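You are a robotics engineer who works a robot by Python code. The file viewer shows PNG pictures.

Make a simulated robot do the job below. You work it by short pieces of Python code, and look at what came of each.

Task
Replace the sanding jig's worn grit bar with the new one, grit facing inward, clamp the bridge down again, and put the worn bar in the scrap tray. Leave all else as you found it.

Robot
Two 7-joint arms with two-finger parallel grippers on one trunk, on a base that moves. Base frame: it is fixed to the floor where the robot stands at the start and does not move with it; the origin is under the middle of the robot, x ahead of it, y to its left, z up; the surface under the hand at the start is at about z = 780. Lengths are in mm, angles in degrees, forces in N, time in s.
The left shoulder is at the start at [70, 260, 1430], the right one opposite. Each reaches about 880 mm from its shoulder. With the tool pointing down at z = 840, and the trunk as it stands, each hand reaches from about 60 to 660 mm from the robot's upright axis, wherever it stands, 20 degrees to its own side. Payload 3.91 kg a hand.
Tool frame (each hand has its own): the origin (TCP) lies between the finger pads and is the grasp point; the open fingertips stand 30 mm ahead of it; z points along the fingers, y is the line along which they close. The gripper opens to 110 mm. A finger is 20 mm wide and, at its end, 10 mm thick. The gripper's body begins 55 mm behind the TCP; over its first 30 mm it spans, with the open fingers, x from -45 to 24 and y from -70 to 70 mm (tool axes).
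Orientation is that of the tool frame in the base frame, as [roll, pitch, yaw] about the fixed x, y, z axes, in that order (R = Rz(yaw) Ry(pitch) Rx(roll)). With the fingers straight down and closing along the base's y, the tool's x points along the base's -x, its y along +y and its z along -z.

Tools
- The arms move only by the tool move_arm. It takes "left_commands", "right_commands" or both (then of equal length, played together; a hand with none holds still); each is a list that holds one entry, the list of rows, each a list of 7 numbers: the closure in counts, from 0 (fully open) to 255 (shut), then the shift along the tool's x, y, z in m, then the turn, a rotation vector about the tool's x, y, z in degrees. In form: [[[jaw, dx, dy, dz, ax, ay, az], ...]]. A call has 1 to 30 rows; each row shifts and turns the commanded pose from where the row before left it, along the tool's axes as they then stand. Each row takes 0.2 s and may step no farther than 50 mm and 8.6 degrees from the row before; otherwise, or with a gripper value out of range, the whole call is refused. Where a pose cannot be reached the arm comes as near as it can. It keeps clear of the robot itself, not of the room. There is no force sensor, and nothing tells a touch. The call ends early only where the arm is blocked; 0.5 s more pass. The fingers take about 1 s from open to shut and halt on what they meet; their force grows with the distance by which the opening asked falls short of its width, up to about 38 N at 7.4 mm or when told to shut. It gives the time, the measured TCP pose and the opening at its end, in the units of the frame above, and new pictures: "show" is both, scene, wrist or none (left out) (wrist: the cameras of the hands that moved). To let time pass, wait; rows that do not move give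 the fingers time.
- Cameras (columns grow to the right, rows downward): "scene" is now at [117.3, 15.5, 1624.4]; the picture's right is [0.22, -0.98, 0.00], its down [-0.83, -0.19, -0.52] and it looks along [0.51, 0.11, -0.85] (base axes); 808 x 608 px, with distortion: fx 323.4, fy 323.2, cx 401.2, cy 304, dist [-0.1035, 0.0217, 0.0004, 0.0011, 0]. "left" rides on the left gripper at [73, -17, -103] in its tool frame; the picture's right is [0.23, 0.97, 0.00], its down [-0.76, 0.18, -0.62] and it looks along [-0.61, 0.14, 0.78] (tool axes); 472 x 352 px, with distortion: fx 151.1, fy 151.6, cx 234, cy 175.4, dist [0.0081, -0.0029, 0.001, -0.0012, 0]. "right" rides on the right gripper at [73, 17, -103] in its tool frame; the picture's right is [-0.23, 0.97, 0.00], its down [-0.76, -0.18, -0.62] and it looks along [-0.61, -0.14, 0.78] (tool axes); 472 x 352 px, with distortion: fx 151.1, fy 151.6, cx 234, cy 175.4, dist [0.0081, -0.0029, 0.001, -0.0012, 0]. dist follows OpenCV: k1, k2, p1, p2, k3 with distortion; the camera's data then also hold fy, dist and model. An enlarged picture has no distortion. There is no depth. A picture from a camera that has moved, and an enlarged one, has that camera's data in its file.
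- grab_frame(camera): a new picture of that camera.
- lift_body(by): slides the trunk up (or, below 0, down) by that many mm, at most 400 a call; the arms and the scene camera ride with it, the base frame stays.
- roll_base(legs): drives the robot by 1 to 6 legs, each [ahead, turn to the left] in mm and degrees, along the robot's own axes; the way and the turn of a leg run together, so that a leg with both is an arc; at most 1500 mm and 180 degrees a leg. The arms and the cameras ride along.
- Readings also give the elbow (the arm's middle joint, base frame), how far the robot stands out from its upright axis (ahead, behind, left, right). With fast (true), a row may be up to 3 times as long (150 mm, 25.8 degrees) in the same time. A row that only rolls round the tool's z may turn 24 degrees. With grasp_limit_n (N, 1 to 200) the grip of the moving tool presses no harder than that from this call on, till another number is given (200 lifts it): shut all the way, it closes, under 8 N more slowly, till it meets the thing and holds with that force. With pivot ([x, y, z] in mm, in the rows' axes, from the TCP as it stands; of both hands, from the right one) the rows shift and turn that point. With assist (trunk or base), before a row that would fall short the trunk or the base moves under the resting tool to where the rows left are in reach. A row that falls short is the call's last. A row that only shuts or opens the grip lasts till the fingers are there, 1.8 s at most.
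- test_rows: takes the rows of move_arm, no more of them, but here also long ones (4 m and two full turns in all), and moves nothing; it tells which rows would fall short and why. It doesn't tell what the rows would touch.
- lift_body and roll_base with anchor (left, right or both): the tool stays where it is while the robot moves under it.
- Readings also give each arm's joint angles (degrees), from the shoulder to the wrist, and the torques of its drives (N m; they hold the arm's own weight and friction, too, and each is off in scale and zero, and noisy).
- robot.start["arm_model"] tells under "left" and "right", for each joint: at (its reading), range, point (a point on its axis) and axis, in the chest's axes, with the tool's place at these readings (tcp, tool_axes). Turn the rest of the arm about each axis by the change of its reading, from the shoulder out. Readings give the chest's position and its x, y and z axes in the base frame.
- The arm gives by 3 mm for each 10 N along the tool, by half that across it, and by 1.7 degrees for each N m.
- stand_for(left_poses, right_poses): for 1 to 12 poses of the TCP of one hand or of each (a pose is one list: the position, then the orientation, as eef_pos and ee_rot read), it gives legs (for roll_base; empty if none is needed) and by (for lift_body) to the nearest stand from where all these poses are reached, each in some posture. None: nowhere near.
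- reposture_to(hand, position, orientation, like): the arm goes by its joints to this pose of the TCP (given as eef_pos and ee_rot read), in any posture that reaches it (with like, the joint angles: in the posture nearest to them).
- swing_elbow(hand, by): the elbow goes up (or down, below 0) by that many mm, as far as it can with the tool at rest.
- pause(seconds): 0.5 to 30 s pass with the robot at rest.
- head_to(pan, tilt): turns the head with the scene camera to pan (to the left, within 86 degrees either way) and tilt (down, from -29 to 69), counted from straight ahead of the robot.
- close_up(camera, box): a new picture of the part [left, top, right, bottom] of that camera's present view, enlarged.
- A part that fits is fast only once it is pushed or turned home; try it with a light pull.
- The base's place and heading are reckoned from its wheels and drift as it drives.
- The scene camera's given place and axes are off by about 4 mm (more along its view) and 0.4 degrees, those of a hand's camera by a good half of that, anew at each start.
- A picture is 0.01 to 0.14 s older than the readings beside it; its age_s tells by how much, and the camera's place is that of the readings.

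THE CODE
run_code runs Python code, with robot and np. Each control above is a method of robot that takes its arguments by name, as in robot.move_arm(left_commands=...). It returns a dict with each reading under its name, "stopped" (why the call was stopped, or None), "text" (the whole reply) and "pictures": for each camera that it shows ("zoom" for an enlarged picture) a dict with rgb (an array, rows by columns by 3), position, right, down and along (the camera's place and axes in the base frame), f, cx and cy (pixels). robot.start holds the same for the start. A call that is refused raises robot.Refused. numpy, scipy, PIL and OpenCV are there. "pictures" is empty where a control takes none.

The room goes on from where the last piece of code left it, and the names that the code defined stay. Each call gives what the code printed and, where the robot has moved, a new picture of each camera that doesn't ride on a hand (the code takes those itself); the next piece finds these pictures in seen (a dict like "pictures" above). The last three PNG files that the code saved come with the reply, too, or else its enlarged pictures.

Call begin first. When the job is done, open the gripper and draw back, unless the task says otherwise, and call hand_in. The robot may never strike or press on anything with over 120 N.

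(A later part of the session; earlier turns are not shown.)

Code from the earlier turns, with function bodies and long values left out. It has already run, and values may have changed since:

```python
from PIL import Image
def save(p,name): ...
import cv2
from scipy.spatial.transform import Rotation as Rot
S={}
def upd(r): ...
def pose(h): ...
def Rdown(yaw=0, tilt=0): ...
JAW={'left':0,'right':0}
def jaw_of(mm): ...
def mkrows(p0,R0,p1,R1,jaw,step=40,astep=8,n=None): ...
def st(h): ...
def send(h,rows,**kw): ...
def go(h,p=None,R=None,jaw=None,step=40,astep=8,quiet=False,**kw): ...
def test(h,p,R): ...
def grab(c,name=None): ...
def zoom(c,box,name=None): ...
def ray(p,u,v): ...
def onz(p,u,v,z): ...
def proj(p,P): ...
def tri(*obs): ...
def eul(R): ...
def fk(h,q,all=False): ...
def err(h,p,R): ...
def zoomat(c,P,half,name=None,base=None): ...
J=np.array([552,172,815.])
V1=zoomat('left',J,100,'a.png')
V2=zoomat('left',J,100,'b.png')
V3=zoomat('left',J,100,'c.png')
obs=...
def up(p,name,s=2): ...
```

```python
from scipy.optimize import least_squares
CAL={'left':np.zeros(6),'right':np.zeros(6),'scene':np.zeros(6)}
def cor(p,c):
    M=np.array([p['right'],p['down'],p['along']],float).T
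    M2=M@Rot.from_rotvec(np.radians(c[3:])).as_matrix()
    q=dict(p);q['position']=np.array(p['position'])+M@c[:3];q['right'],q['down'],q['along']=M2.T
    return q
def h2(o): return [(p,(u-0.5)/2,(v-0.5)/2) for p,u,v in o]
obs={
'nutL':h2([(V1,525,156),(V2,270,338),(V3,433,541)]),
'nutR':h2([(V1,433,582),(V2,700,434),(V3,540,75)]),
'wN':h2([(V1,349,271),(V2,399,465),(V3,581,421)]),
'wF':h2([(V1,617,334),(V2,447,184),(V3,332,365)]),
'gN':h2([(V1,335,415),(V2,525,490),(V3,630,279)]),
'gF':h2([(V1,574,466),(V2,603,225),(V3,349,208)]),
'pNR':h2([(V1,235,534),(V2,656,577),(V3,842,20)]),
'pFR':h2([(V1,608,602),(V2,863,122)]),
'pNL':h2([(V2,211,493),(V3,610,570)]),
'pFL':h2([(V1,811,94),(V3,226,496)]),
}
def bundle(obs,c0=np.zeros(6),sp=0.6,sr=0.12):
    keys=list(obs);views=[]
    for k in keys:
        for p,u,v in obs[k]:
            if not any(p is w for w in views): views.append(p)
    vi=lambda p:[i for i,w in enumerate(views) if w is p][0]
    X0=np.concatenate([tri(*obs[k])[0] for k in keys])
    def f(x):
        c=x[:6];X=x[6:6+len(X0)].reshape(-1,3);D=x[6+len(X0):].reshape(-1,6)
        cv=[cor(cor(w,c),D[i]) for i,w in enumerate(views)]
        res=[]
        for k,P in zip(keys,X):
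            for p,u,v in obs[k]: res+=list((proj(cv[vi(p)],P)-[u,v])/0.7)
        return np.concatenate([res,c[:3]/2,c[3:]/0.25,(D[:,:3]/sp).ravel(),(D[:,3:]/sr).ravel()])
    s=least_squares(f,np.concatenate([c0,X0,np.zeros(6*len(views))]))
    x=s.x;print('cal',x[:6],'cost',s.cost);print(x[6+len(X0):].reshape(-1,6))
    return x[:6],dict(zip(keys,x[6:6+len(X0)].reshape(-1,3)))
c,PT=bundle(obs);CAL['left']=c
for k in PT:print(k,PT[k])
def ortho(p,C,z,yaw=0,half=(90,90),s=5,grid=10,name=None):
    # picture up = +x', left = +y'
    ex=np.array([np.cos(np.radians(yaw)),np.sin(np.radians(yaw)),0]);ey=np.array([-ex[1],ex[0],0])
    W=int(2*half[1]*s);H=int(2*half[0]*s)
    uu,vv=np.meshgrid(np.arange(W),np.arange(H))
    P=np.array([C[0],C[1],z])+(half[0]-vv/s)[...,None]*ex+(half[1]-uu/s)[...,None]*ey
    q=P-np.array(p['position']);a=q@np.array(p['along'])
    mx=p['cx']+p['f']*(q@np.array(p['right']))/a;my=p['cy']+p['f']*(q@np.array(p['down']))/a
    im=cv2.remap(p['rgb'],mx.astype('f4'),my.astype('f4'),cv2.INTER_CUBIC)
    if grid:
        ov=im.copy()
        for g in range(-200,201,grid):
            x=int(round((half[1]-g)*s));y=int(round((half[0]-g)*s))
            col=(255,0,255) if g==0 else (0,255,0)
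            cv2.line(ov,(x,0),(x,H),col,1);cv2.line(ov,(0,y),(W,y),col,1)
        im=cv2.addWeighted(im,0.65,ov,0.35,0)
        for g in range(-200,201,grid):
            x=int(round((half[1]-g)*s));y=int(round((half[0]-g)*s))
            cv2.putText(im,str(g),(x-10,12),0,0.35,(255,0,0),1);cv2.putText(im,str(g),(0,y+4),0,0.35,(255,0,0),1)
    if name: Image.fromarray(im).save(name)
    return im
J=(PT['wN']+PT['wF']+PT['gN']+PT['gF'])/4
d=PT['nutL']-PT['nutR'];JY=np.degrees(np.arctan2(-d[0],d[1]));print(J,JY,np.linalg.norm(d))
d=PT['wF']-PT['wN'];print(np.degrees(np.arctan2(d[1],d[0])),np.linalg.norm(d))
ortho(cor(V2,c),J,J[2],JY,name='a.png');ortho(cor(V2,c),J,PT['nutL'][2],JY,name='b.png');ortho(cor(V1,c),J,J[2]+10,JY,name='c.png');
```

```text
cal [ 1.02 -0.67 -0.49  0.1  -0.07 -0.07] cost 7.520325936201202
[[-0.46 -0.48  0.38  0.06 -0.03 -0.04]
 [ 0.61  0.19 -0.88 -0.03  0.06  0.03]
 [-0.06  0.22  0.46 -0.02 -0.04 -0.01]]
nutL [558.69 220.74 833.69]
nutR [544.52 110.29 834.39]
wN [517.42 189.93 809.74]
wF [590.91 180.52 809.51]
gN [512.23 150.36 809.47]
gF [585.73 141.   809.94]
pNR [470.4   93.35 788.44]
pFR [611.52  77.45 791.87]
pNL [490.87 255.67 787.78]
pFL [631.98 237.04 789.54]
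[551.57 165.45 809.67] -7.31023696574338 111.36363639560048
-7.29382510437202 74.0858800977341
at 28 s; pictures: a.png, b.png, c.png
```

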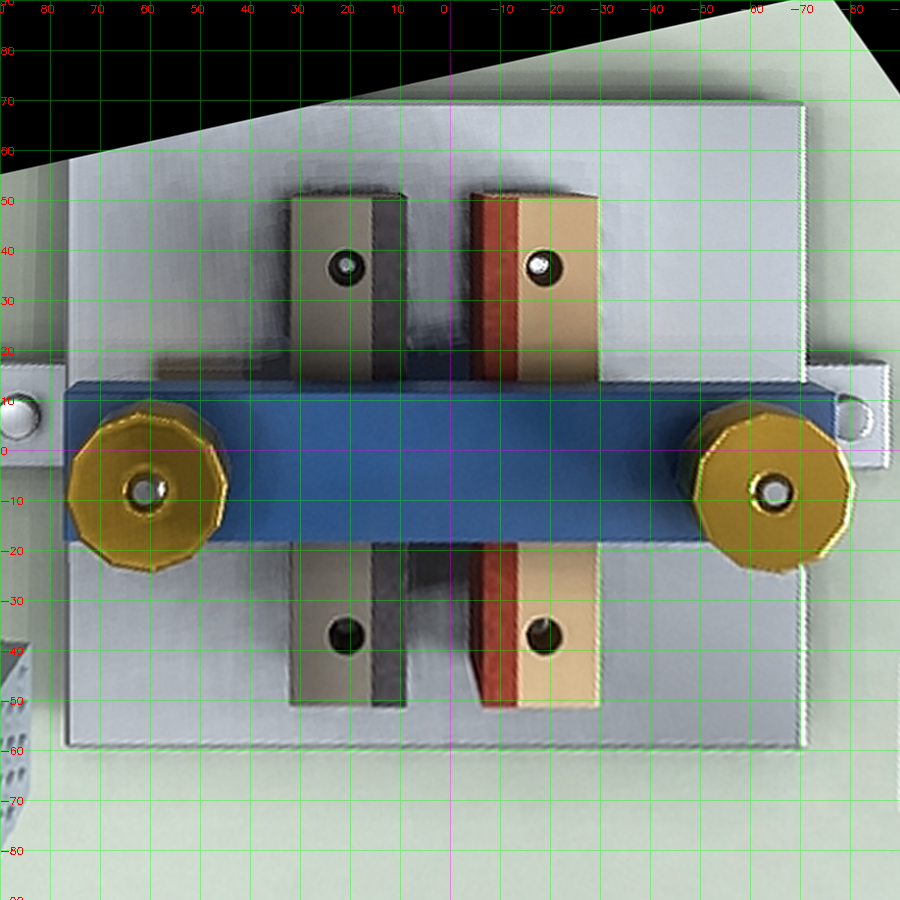

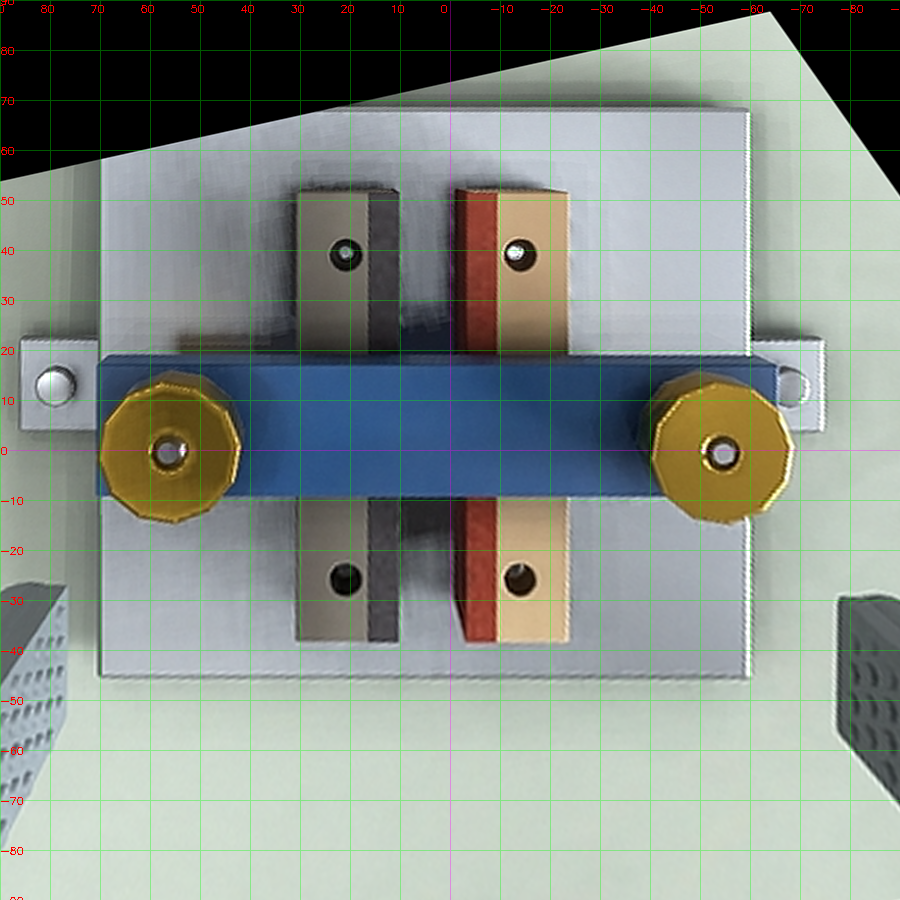

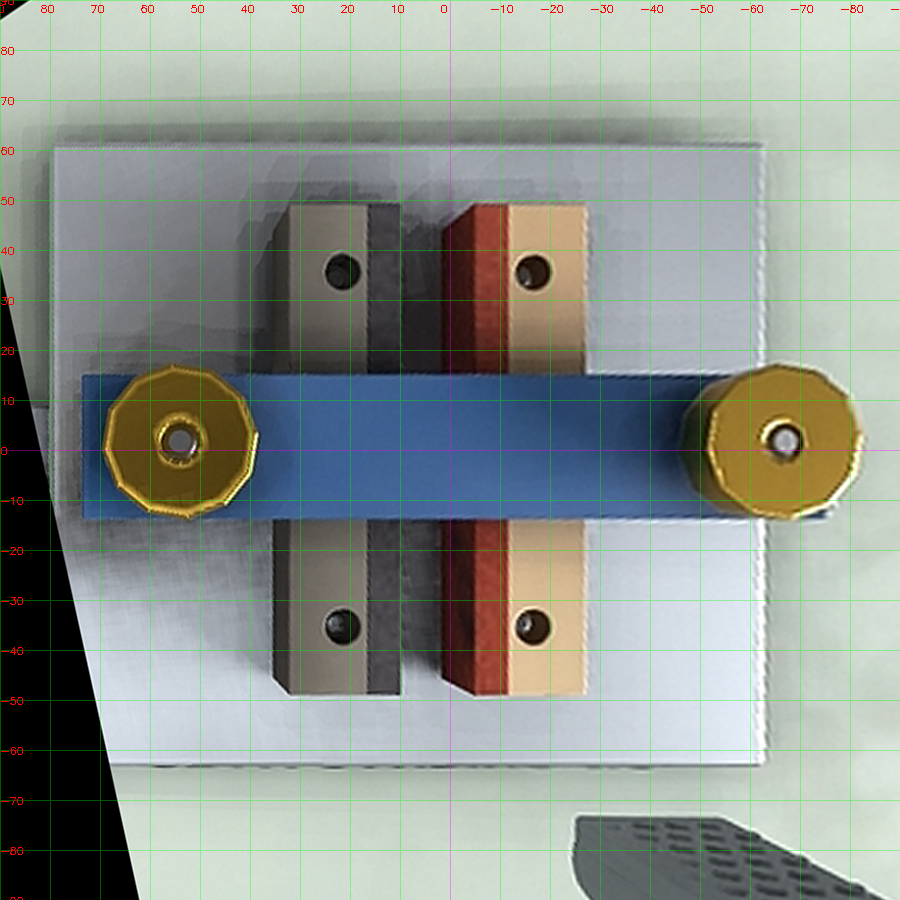

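```python
def settle(t=0.5):
    return upd(robot.pause(seconds=t))
def goy(h,p,yaw,tilt=0,**kw):
    # turn by way of intermediate yaws so that the direction is the one meant
    y0=YAW[h];n=int(abs(yaw-y0)//150)
    p0=pose(h)[0];p=p0 if p is None else np.array(p,float)
    for i in range(n):
        f=(i+1)/(n+1);go(h,p0+(p-p0)*f,Rdown(y0+(yaw-y0)*f,tilt),**{**kw,'quiet':True})
    r=go(h,p,Rdown(yaw,tilt),**kw);YAW[h]=yaw
    return r
YAW={'left':-278,'right':0}
goy('left',[520,260,930],-70)
R=Rdown(-70,-35);print(R.apply([0,0,1]),R.apply([73,-17,-103]))
test('left',[525,260,890],R)
```

```text
left [521.2, 260.6, 931.6] [179.8, 0.1, 110.0] open 110.2 q [86.7, 32.3, -112.7, 121.3, -70.1, -15.0, 106.9] stop None t 33.7
[ 0.2  -0.54 -0.82] [-56.63 105.89  42.5 ]
every row is in reach
at 34 s; pictures: scene
```

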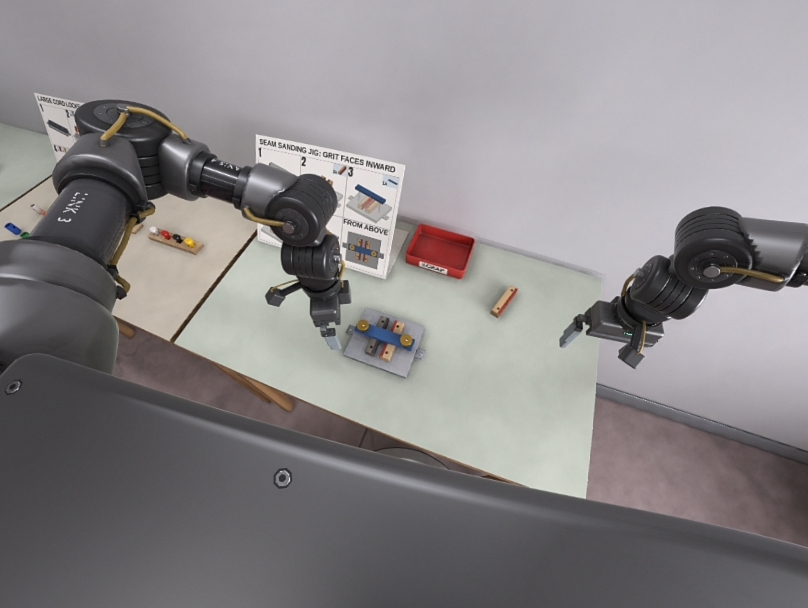

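```python
go('left',[515,265,870],Rdown(-70,-35));settle();st('left')
V4=zoomat('left',J+[0,0,5],60);up(V4,'a.png')
go('left',[480,215,880],Rdown(-40,-30));settle();st('left')
V5=zoomat('left',J+[0,0,5],70);up(V5,'b.png')
for V in (V4,V5):
    print({k:(proj(cor(V,CAL['left']),P)*2+0.5).round() for k,P in PT.items()})
```

```text
left [511.8, 264.4, 870.3] [-180.0, 34.7, 109.5] open 110.2 q [62.6, 57.1, -106.8, 117.5, -24.5, -16.2, 59.3] stop None t 35.7
left [511.8, 264.0, 870.3] [-179.9, 34.7, 109.5] open 110.2 q [62.6, 57.1, -106.8, 117.5, -24.5, -16.2, 59.3] stop None t 36.2
left [480.8, 215.7, 879.8] [180.0, 30.7, 140.4] open 110.2 q [61.0, 46.4, -109.0, 130.8, -29.1, -54.8, 99.3] stop None t 38.0
left [480.8, 215.7, 879.7] [180.0, 30.4, 140.5] open 110.2 q [61.0, 46.4, -109.0, 130.8, -29.1, -54.7, 99.3] stop None t 38.5
{'nutL': array([652., 383.]), 'nutR': array([328., 493.]), 'wN': array([377., 237.]), 'wF': array([672., 376.]), 'gN': array([276., 299.]), 'gF': array([554., 417.]), 'pNR': array([ 44., 239.]), 'pFR': array([522., 438.]), 'pNL': array([ 424., -183.]), 'pFL': array([1030.,  265.])}
{'nutL': array([715., 416.]), 'nutR': array([252., 448.]), 'wN': array([500., 229.]), 'wF': array([601., 407.]), 'gN': array([321., 253.]), 'gF': array([458., 419.]), 'pNR': array([  1., 109.]), 'pFR': array([337., 429.]), 'pNL': array([821., -91.]), 'pFL': array([862., 384.])}
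at 39 s; pictures: scene, a.png, b.png
```

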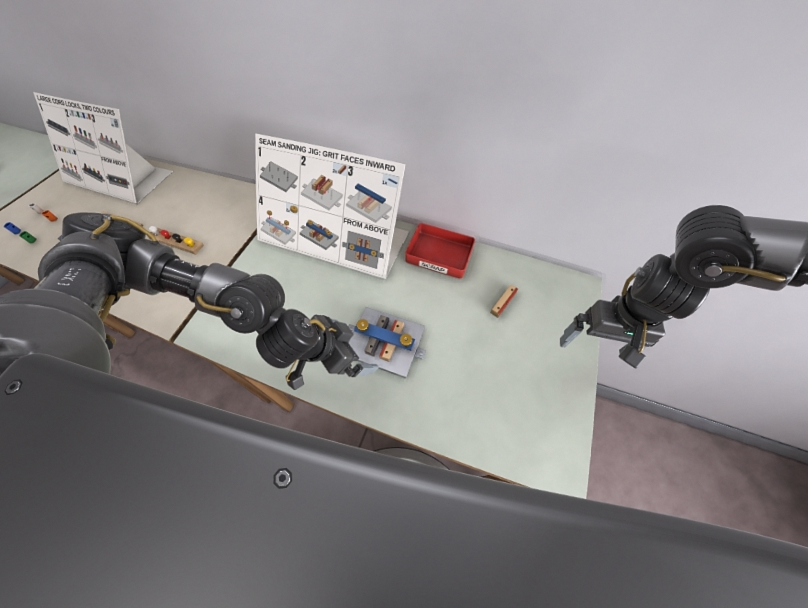

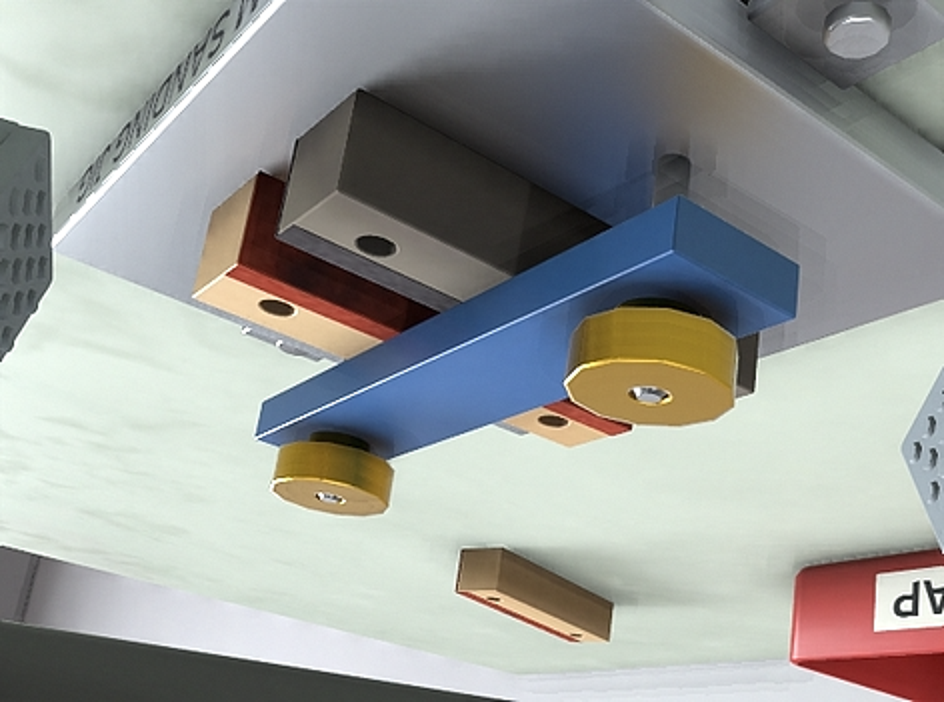

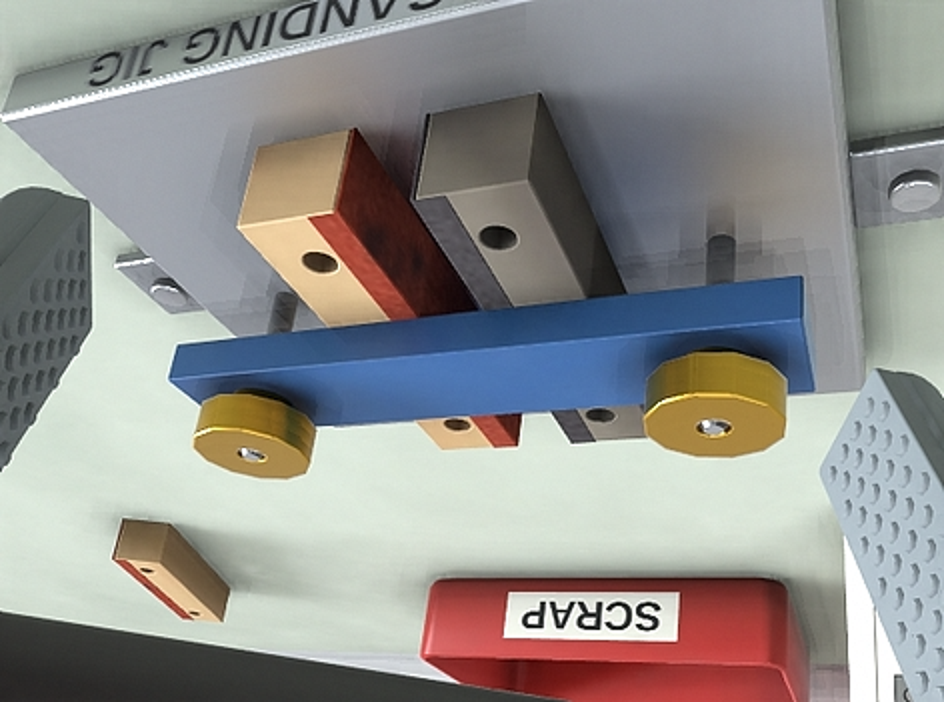

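```python
for k,a,b in [('nutL',(649,394),(713,427)),('nutR',(330,497),(252,454)),('wN',(375,245),(498,237)),('gN',(277,308),(321,262)),('gF',(552,421),(457,424)),('wF',None,(599,414))]:
    if a: obs[k]+=h2([(V4,*a)])
    obs[k]+=h2([(V5,*b)])
obs['bLNt']=h2([(V1,477,35),(V4,671,250),(V5,803,317),(V2,207,361)])
obs['bLFt']=h2([(V1,604,69),(V4,797,318),(V5,815,390)])
obs['bLNb']=h2([(V4,679,196),(V5,803,277)])
obs['bRNt']=h2([(V4,256,437),(V5,169,378)])
obs['wNOt']=h2([(V4,338,191),(V5,528,180),(V2,358,498),(V3,614,463)])
obs['wNOb']=h2([(V4,360,89),(V5,541,93)])
obs['newN']=h2([(V4,493,599),(V5,148,570)])
obs.pop('newN')
c,PT=bundle(obs);CAL['left']=c
for k in PT:print(k,PT[k])
# finger tips as seen, in the tool frame
def camtool(h,cal):
    p={'position':np.array([73,-17 if h=='left' else 17,-103.])}
    return p
P0,R0=pose('left');q=cor(V5,c)
for uv,y in [((89,200),-55),((91,328),-55),((877,370),55),((821,470),55)]:
    o,d=ray(q,(uv[0]-.5)/2,(uv[1]-.5)/2);o=R0.inv().apply(o-P0);d=R0.inv().apply(d)
    print(o,o+d*(y-o[1])/d[1])
# heights of nut head edges
def height(p,u,v,XY):
    o,d=ray(cor(p,CAL['left']),(u-.5)/2,(v-.5)/2);t=(np.array(XY[:2])-o[:2])@d[:2]/(d[:2]@d[:2]);return o+t*d
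dd=V5['position'][:2]-PT['nutL'][:2];dd/=np.linalg.norm(dd)
print(height(V5,712,392,PT['nutL'][:2]+14*dd),height(V5,712,352,PT['nutL'][:2]+14*dd),height(V5,721,235,PT['nutL'][:2]+3*dd))
```

```text
cal [ 1.12 -0.34  0.08  0.09 -0.11 -0.08] cost 16.601133574649424
[[-0.49 -0.33  0.05  0.09 -0.04 -0.03]
 [ 0.62  0.33 -0.81 -0.05  0.07  0.  ]
 [ 0.03  0.34  0.41 -0.03 -0.03  0.01]
 [ 0.1  -0.07 -0.32 -0.01 -0.05  0.03]
 [-0.16 -0.3   0.67  0.03  0.02 -0.03]]
nutL [558.56 220.2  836.05]
nutR [544.51 111.   836.01]
wN [517.53 189.73 811.78]
wF [590.3  180.39 811.71]
gN [512.62 150.68 811.83]
gF [585.16 141.33 811.84]
pNR [471.14  94.3  790.81]
pFR [610.67  78.76 794.5 ]
pNL [491.53 254.62 790.54]
pFL [631.13 236.5  791.69]
bLNt [546.76 239.81 821.74]
bLFt [574.66 236.53 821.83]
bLNb [546.61 240.28 812.8 ]
bRNt [528.71  94.41 821.19]
wNOt [505.27 202.1  811.65]
wNOb [505.37 202.4  791.89]
[  74.56  -15.48 -104.41] [ 13.23 -55.    22.91]
[  74.56  -15.48 -104.41] [ -5.72 -55.    22.89]
[  74.56  -15.48 -104.41] [13.08 55.   22.66]
[  74.56  -15.48 -104.41] [-5.65 55.   23.23]
[545.14 224.2  836.46] [545.04 223.9  827.78] [555.73 221.22 792.28]
at 39 s; pictures: none, as the robot has not moved
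```

```python
def fine(h,p,R,tol=0.7,atol=0.5,n=4,quiet=False,**kw):
    for i in range(n):
        e,a=err(h,p,R)
        if np.linalg.norm(e)<tol and np.linalg.norm(a)<atol: break
        p0,R0=pose(h);g=1.0 if np.linalg.norm(e)>3 else 0.7
        send(h,mkrows(p0,R0,p0+g*e,Rot.from_rotvec(np.radians(a)*g)*R0,JAW[h],step=10)+[[JAW[h],0,0,0,0,0,0]],**kw)
    if not quiet:
        e,a=err(h,p,R);print('fine',i,'err',e,a)
def grip(h,mm=None,**kw):
    JAW[h]=255 if mm is None else jaw_of(mm)
    r=send(h,[[JAW[h],0,0,0,0,0,0]]*2,**kw);return S[h+'_opening']
NL=PT['nutL'].copy();NR=PT['nutR'].copy()
go('left',[500,230,930],Rdown(-60));YAW['left']=-60
goy('left',[NL[0],NL[1],900],-187.3,jaw=jaw_of(46))
goy('left',[NL[0],NL[1],872],-187.3,step=15)
fine('left',[NL[0],NL[1],872],Rdown(-187.3));st('left')
V=zoomat('left',NL,45);up(V,'a.png')
print(proj(cor(V,CAL['left']),NL)*2+.5)
```

```text
left [501.8, 230.1, 928.1] [179.9, 0.0, 120.0] open 110.2 q [87.3, 26.5, -114.7, 124.0, -69.5, -16.3, 125.1] stop None t 40.0
left [557.7, 217.7, 901.8] [180.0, 0.4, -7.4] open 46.6 q [89.3, 21.4, -123.5, 108.6, -57.9, -10.4, -13.2] stop None t 44.2
left [558.3, 222.0, 870.8] [179.8, -0.1, -7.4] open 46.6 q [85.7, 21.5, -124.4, 105.3, -55.6, -12.9, -16.5] stop None t 45.3
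fine 3 err [-1.74  0.8   1.1 ] [-0.2   0.03  0.2 ]
left [560.3, 219.4, 870.9] [-179.8, 0.0, -7.5] open 46.6 q [85.7, 20.9, -124.3, 105.0, -56.1, -12.6, -16.0] stop None t 47.7
[473.42 362.5 ]
at 48 s; pictures: scene, a.png
```

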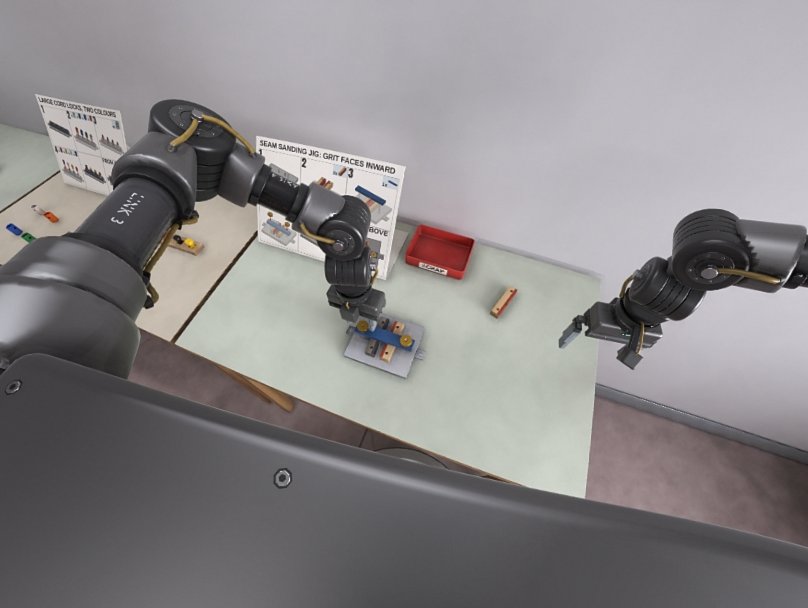

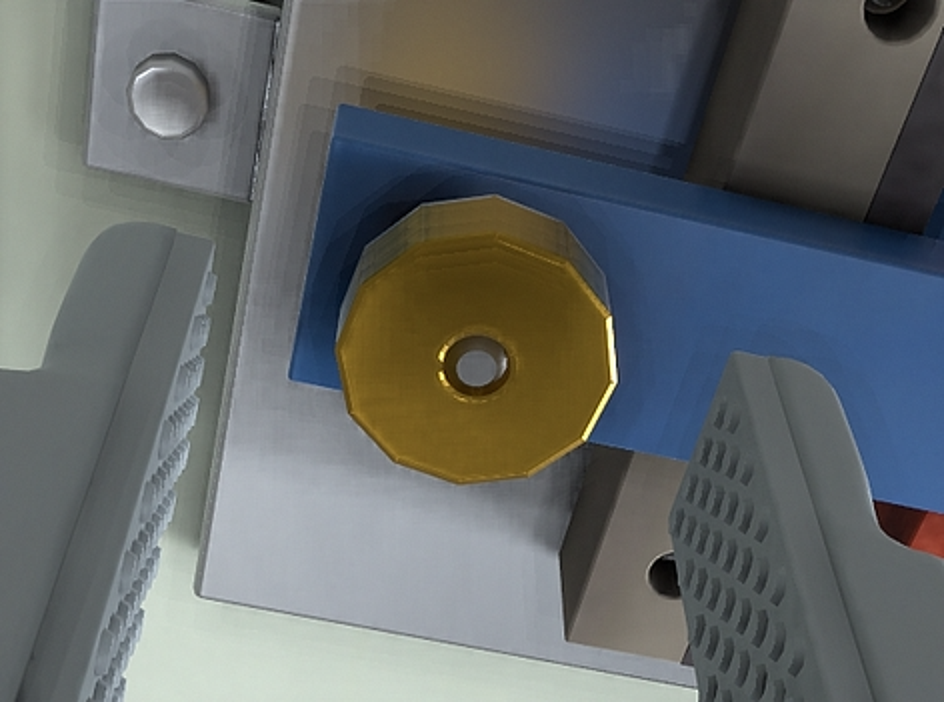

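```python
def shift(h,d,n=1,rot=None,**kw):
    p0,R0=pose(h);R1=R0 if rot is None else Rot.from_rotvec(np.radians(rot))*R0
    return send(h,mkrows(p0,R0,p0+np.array(d,float),R1,JAW[h],n=n),**kw)
shift('left',[0,0,8],2);st('left')
for d in [[0,0,0]]*2+[[-.5,0,0]]*5+[[.5,0,0]]*5+[[0,.5,0]]*4+[[0,0,-.5]]*4:
    shift('left',d);print(d,S['left_eef_pos'],S['left_ee_rot'],S['chest position'],S['clock'])
```

```text
left [558.0, 220.9, 879.5] [-179.8, 0.0, -7.4] open 46.6 q [86.6, 21.3, -124.0, 106.2, -56.8, -12.4, -15.3] stop None t 48.5
[0, 0, 0] [558.1, 220.7, 879.4] [-179.8, 0.0, -7.5] [115.2, 40.8, 1316.1] 48.8
[0, 0, 0] [558.1, 220.7, 879.3] [-179.8, 0.0, -7.5] [115.2, 40.9, 1316.1] 49.1
[-0.5, 0, 0] [558.0, 220.6, 879.3] [-179.8, 0.0, -7.5] [115.2, 40.8, 1316.1] 49.4
[-0.5, 0, 0] [558.0, 220.6, 879.3] [-179.8, 0.0, -7.5] [115.2, 40.9, 1316.1] 49.7
[-0.5, 0, 0] [559.0, 221.9, 880.7] [-179.8, 0.0, -7.5] [115.2, 40.9, 1316.1] 50.1
[-0.5, 0, 0] [557.8, 219.7, 880.0] [-179.8, 0.0, -7.5] [115.2, 40.9, 1316.1] 50.6
[-0.5, 0, 0] [555.9, 220.1, 879.9] [-179.8, 0.0, -7.5] [115.2, 40.9, 1316.1] 51.2
[0.5, 0, 0] [557.8, 220.8, 878.4] [-179.8, 0.0, -7.5] [115.2, 40.9, 1316.1] 51.7
[0.5, 0, 0] [557.5, 220.0, 881.0] [-179.8, 0.0, -7.5] [115.2, 40.9, 1316.1] 52.2
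[0.5, 0, 0] [557.5, 220.0, 881.0] [-179.8, 0.0, -7.5] [115.2, 40.8, 1316.1] 52.5
[0.5, 0, 0] [559.0, 221.9, 881.6] [-179.8, 0.0, -7.4] [115.2, 40.8, 1316.1] 52.9
[0.5, 0, 0] [559.2, 221.9, 881.5] [-179.8, 0.0, -7.4] [115.2, 40.8, 1316.1] 53.4
[0, 0.5, 0] [559.3, 221.9, 881.4] [-179.8, 0.0, -7.5] [115.2, 40.9, 1316.1] 53.7
[0, 0.5, 0] [560.3, 221.8, 879.5] [-179.8, 0.0, -7.4] [115.2, 40.8, 1316.1] 54.2
[0, 0.5, 0] [559.3, 222.5, 879.9] [-179.8, 0.0, -7.4] [115.2, 41.0, 1316.1] 55.0
[0, 0.5, 0] [559.4, 223.5, 880.2] [-179.9, 0.0, -7.5] [115.2, 41.0, 1316.1] 55.7
[0, 0, -0.5] [559.4, 223.3, 880.4] [-179.8, 0.0, -7.4] [115.2, 40.7, 1316.1] 55.9
[0, 0, -0.5] [560.2, 223.2, 879.1] [-179.8, 0.0, -7.5] [115.2, 40.8, 1316.1] 56.4
[0, 0, -0.5] [559.5, 224.1, 877.8] [-179.8, 0.0, -7.5] [115.2, 40.8, 1316.1] 56.9
[0, 0, -0.5] [559.6, 224.1, 877.9] [-179.8, 0.0, -7.5] [115.2, 40.9, 1316.1] 57.2
at 57 s; pictures: scene
```

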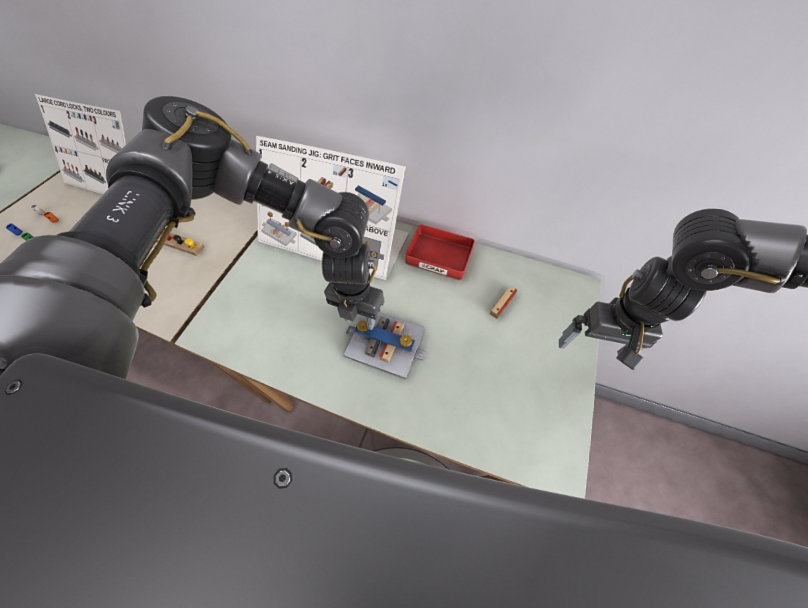

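```python
def camrel(p,h):
    P0,R0=pose(h)
    return R0.inv().apply(np.array(p['position'])-P0),R0.inv().as_matrix()@np.array([p['right'],p['down'],p['along']]).T
b=grab('left');u,v=proj(b,NL);box=[u-40,v-30,u+40,v+30]
ref=zoom('left',box);g0=cv2.cvtColor(ref['rgb'],cv2.COLOR_RGB2GRAY)
uc,vc=proj(ref,NL).astype(int);T=g0[vc-80:vc+80,uc-80:uc+80]
cum=np.zeros(3);rel=[]
for d in [[0,0,0]]+[[-.5,0,0]]*4+[[0,-.5,0]]*6+[[.5,0,0]]*2:
    shift('left',d);cum+=d
    z=zoom('left',box);g=cv2.cvtColor(z['rgb'],cv2.COLOR_RGB2GRAY)
    m=cv2.matchTemplate(g,T,cv2.TM_CCOEFF_NORMED);y,x=np.unravel_index(m.argmax(),m.shape)
    mv=onz(ref,uc,vc,836)-onz(ref,x+80,y+80,836)
    rel.append(camrel(z,'left'))
    print(cum,'seen',mv,'read',S['left_eef_pos'],'rel',rel[-1][0])
print(rel[-1][1])
```

```text
[0. 0. 0.] seen [0. 0. 0.] read [559.6, 224.1, 877.9] rel [  71.54  -18.56 -104.04]
[-0.5  0.   0. ] seen [-0.58 -0.25  0.  ] read [559.0, 222.8, 877.5] rel [  72.78  -19.2  -105.03]
[-1.  0.  0.] seen [-1.35 -0.53  0.  ] read [558.0, 223.5, 877.1] rel [  72.36  -19.35 -105.83]
[-1.5  0.   0. ] seen [-2.42  0.25  0.  ] read [555.9, 223.5, 879.4] rel [  73.37  -18.39 -103.14]
[-2.  0.  0.] seen [-2.9  -0.89  0.  ] read [556.5, 223.3, 878.0] rel [  72.78  -18.32 -104.24]
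[-2.  -0.5  0. ] seen [-2.98 -1.99  0.  ] read [556.1, 222.9, 878.4] rel [  73.1   -18.16 -103.74]
[-2. -1.  0.] seen [-2.96 -2.17  0.  ] read [556.2, 222.8, 878.4] rel [  73.1   -18.16 -103.84]
[-2.  -1.5  0. ] seen [-2.96 -2.17  0.  ] read [556.2, 222.8, 878.4] rel [  73.1   -18.16 -103.74]
[-2. -2.  0.] seen [-3.07 -3.08  0.  ] read [557.4, 220.5, 879.1] rel [  70.98  -19.69 -103.43]
[-2.  -2.5  0. ] seen [-2.91 -2.7   0.  ] read [557.5, 220.8, 879.0] rel [  71.12  -19.58 -103.43]
[-2. -3.  0.] seen [-2.39 -3.91  0.  ] read [558.4, 219.9, 877.4] rel [  70.91  -17.97 -104.34]
[-1.5 -3.   0. ] seen [-1.63 -3.65  0.  ] read [558.1, 221.1, 878.5] rel [  72.36  -19.17 -103.93]
[-1. -3.  0.] seen [-1.63 -3.65  0.  ] read [558.2, 221.2, 878.5] rel [  72.36  -19.17 -103.93]
[[ 0.23 -0.76 -0.61]
 [ 0.97  0.18  0.14]
 [-0.   -0.62  0.78]]
at 63 s; pictures: scene, 122_zoom.png, 124_zoom.png, 126_zoom.png
```

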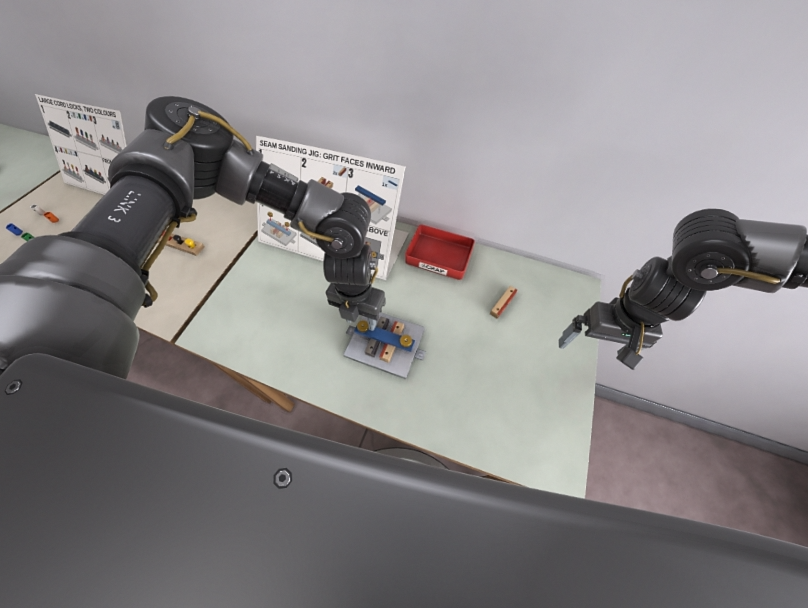

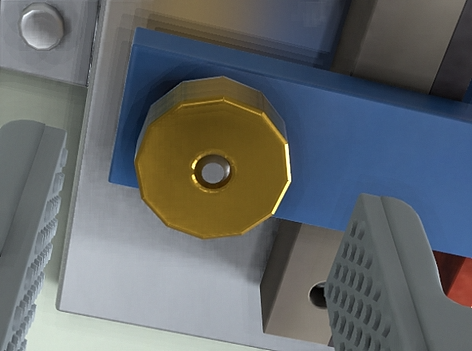

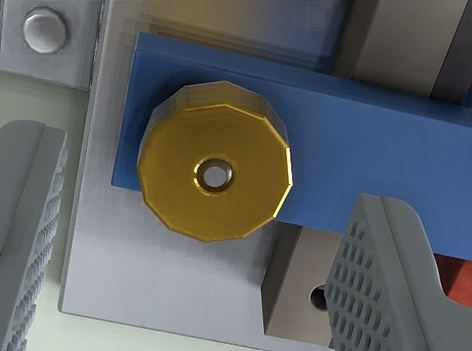

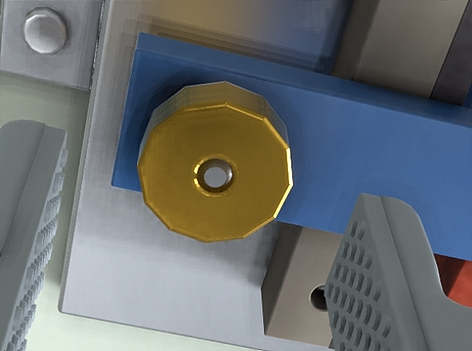

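```python
Mrel=Rot.from_matrix([r_[1] for r_ in rel]).mean().as_matrix();print(np.round(Mrel,4).tolist())
az=np.arctan2(17,73);ti=np.arcsin(np.hypot(*Mrel[:2,2]));print(np.degrees(ti),np.degrees(np.arctan2(Mrel[1,2],-Mrel[0,2])))
MOUNT={'left':(np.array([73,-17,-103.]),Mrel)}
CMD={'left':[np.array([558.05,220.3,878.1]),Rot.from_euler('xyz',[-179.85,0,-7.45],degrees=True)]}
def mv(h,p=None,yaw=None,R=None,jaw=None,step=40,astep=8,k=0.0,quiet=False,extra=0,**kw):
    p0,R0=CMD[h];p=p0.copy() if p is None else np.array(p,float)
    if jaw is not None: JAW[h]=jaw
    if R is not None or yaw is None:
        R1=R0 if R is None else R
        rows=mkrows(p0,R0,p,R1,JAW[h],step,astep)
    else:
        y0=YAW[h];n=int(abs(yaw-y0)//150)+1;rows=[];pa,Ra=p0,R0
        for i in range(n):
            f=(i+1)/n;pb=p0+(p-p0)*f;Rb=Rdown(y0+(yaw-y0)*f)
            rows+=mkrows(pa,Ra,pb,Rb,JAW[h],step,astep);pa,Ra=pb,Rb
        R1=Ra
    if yaw is not None: YAW[h]=yaw
    r=send(h,rows+[[JAW[h],0,0,0,0,0,0]]*extra,**kw);CMD[h]=[p,R1]
    return chk(h,r,k,quiet)
def chk(h,r,k=0,quiet=False):
    e,a=err(h,*CMD[h]);e=-e;a=-a
    if not quiet or np.linalg.norm(e)>4: print(h,'cmd',CMD[h][0],'yaw',round(YAW[h],1),'read-cmd',e,a,'open',S[h+'_opening'],'q7',S[h+'_joint angles'][6],'t7',S[h+'_joint torques'][6],'t',S['clock'])
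    if 'short' in r['text'] or r['stopped']: print('!!',r['text'][:400])
    if k: CMD[h]=[CMD[h][0]+k*e,Rot.from_rotvec(np.radians(a)*k)*CMD[h][1]]
    return e
def roll(h,dyaw,dz=0,per=23,quiet=False,**kw):
    # positive dyaw: counter-clockwise seen from above
    n=int(np.ceil(abs(dyaw)/per));p0,R0=CMD[h]
    r=send(h,[[JAW[h],0,0,-dz/n/1000,0,0,-dyaw/n]]*n,**kw)
    CMD[h]=[p0+R0.apply([0,0,-dz]),R0*Rot.from_euler('z',-dyaw,degrees=True)];YAW[h]+=dyaw
    return chk(h,r,0,quiet)
def tcam(p,h):
    q=dict(p);q['position']=MOUNT[h][0];q['right'],q['down'],q['along']=MOUNT[h][1].T
    return cor(q,CAL[h])
def wcam(p,h,P=None,R=None):
    q=tcam(p,h);P=CMD[h][0] if P is None else P;R=CMD[h][1] if R is None else R
    q['position']=P+R.apply(q['position'])
    for k in('right','down','along'): q[k]=R.apply(q[k])
    return q
def toolview(h,tz,half=40,tx=0,ty=0):
    b=dict(robot.start['pictures'].get(h,{})) 
    b={'f':151.1,'fy':151.6,'cx':234,'cy':175.4}
    u,v=proj(tcam(b,h),[tx,ty,tz]);hh=half*352/472
    return zoom(h,[u-half,v-hh,u+half,v+hh])
def tortho(p,h,tz,half=25,s=12,grid=5,C=(0,0)):
    # in the tool frame; picture up = tool +x, picture left = tool +y (mirrored view)
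    return ortho(tcam(p,h),C,tz,0,(half,half),s,grid)[:,:]
def tile(ims,name):
    H=max(i.shape[0] for i in ims)
    Image.fromarray(np.hstack([np.pad(i,((0,H-i.shape[0]),(0,4),(0,0))) for i in ims])).save(name)
mv('left',[NL[0],NL[1],870],-187.3)
ims=[];RV=[]
for dy in (0,-120,240):
    if dy: roll('left',dy)
    z=toolview('left',34);RV.append(z);ims.append(tortho(z,'left',34,20,10))
tile(ims,'a.png')
```

```text
[[0.2277, -0.7615, -0.6068], [0.9737, 0.1777, 0.1423], [-0.0005, -0.6233, 0.782]]
38.556270481836066 13.196787560953803
left cmd [558.56 220.2  870.  ] yaw -187.3 read-cmd [ 1.04 -1.   -1.7 ] [-0.3   0.04  0.4 ] open 46.6 q7 -16.2 t7 0.09 t 63.4
left cmd [558.56 220.2  870.  ] yaw -307.3 read-cmd [-0.16 -0.6  -0.4 ] [ 0. -0.  0.] open 46.6 q7 -136.2 t7 0.19 t 65.0
left cmd [558.56 220.2  870.  ] yaw -67.3 read-cmd [-0.06 -0.9   0.2 ] [-0.35  0.07  0.3 ] open 46.6 q7 98.3 t7 0.09 t 67.8
at 68 s; pictures: scene, a.png
```

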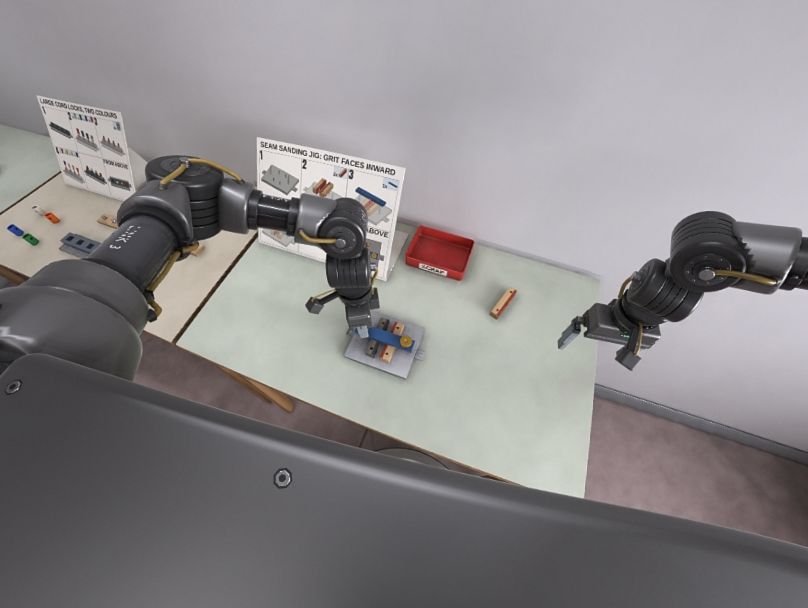

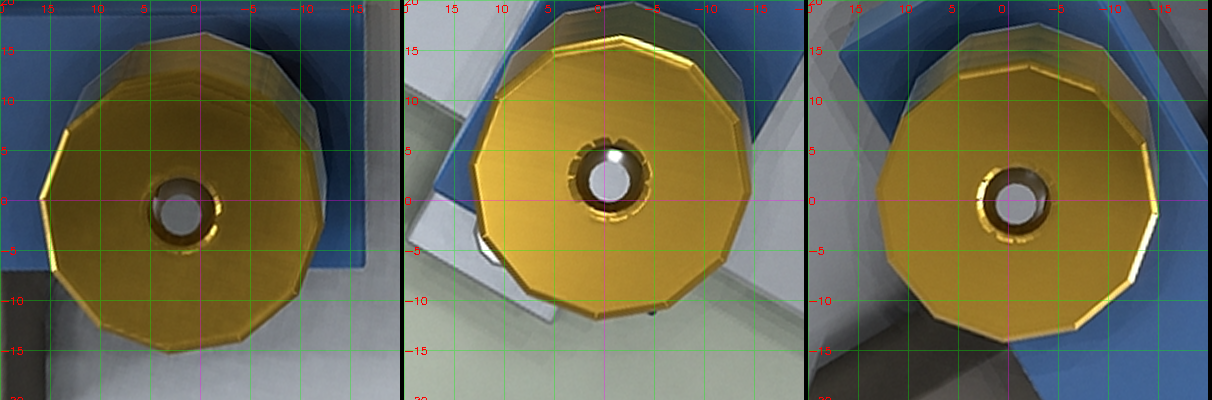

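```python
nL=np.array([557.6,218.7]);nR=PT['nutR'][:2]+[-1,-1.5]
roll('left',-317.8-YAW['left'])
mv('left',[*nL,855.5],step=8)
z0=toolview('left',19.5,50)
print(grip('left'));chk('left',{'text':'','stopped':None})
z1=toolview('left',19.5,50)
roll('left',30,per=10);print(S['left_joint torques'])
roll('left',60,per=15);print(S['left_joint torques'])
z2=toolview('left',19.5,50)
tile([tortho(z,'left',19.5,22,9) for z in (z0,z1,z2)],'a.png');up(z2,'b.png')
```

```text
left cmd [558.56 220.2  870.  ] yaw -317.8 read-cmd [-0.36 -0.9  -0.4 ] [-0.35  0.09  0.3 ] open 46.6 q7 -145.3 t7 0.04 t 70.4
left cmd [557.6 218.7 855.5] yaw -317.8 read-cmd [-0.3 -0.  -1.1] [-0.21  0.08  0.3 ] open 46.6 q7 -146.3 t7 0.06 t 71.2
26.2
left cmd [557.6 218.7 855.5] yaw -317.8 read-cmd [-0.  -0.5 -0.9] [-0.07  0.07  0.4 ] open 26.2 q7 -146.3 t7 -0.01 t 72.2
left cmd [557.6 218.7 855.5] yaw -287.8 read-cmd [-0.  -0.5 -0.9] [-0.22 -0.03  0.4 ] open 26.2 q7 -119.2 t7 0.13 t 73.2
[22.03, 0.53, 7.61, -0.86, -0.4, -0.37, 0.13]
left cmd [557.6 218.7 855.5] yaw -227.8 read-cmd [ 0.1 -0.5 -0.7] [-0.08 -0.21  0.4 ] open 26.2 q7 -62.0 t7 0.09 t 74.3
[21.49, 2.71, 7.63, -0.79, -0.5, -0.26, 0.09]
at 74 s; pictures: scene, a.png, b.png
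```

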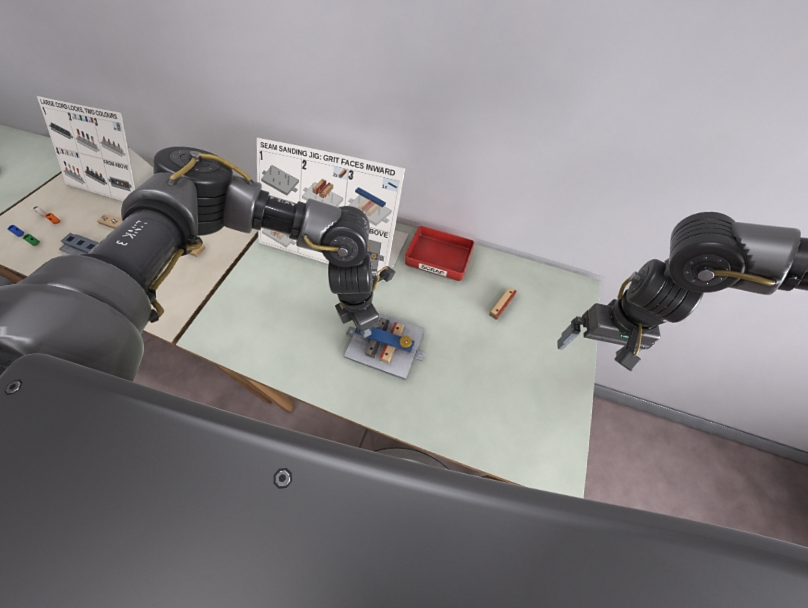

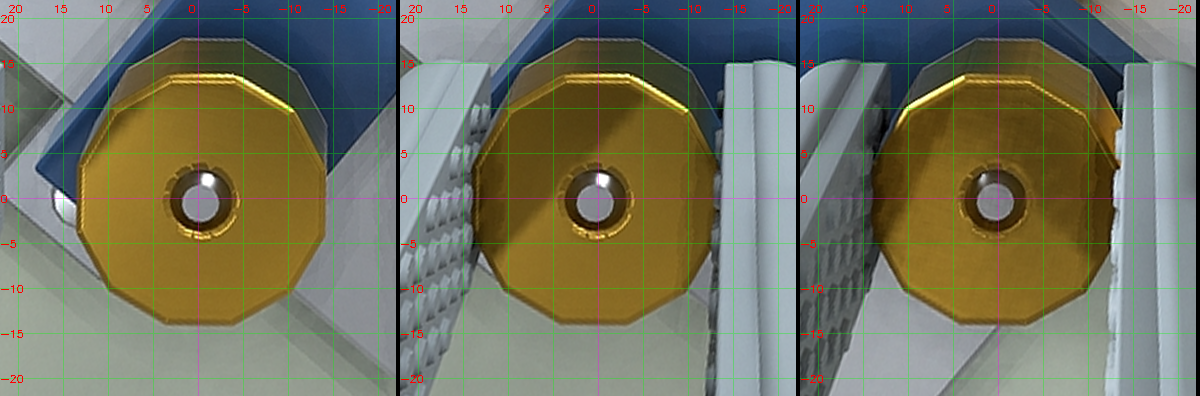

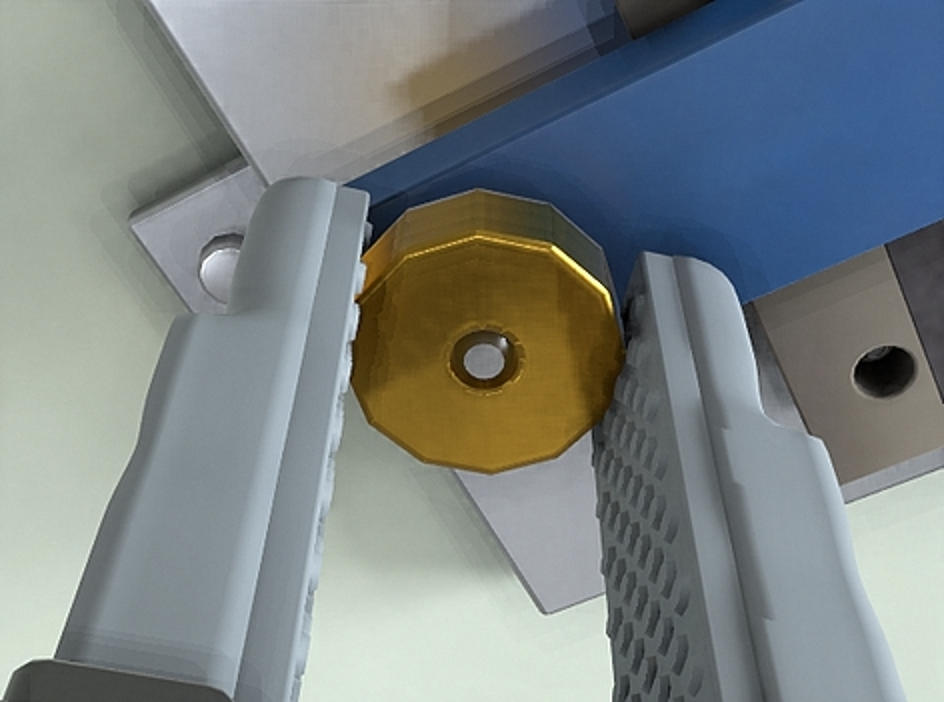

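```python
roll('left',210,dz=0.5);print(S['left_joint torques'])
z3=toolview('left',19.5,50)
grip('left',42)
mv('left',[*nL,855.5],quiet=True)
roll('left',-300)
z4=toolview('left',19.5,50)
tile([tortho(z,'left',19.5,22,9) for z in (z0,z3,z4)],'a.png');up(z4,'b.png')
```

```text
left cmd [557.6 218.7 856. ] yaw -17.8 read-cmd [-0.4 -0.5  0.2] [0.  0.  0.3] open 26.2 q7 145.4 t7 0.04 t 76.7
[21.48, 1.44, 8.21, 0.35, 0.15, 0.04, 0.04]
left cmd [557.6 218.7 855.5] yaw -317.8 read-cmd [-0.1  0.1 -0.5] [ 0.  -0.  -0.1] open 42.1 q7 -146.8 t7 0.06 t 81.3
at 81 s; pictures: scene, a.png, b.png
```

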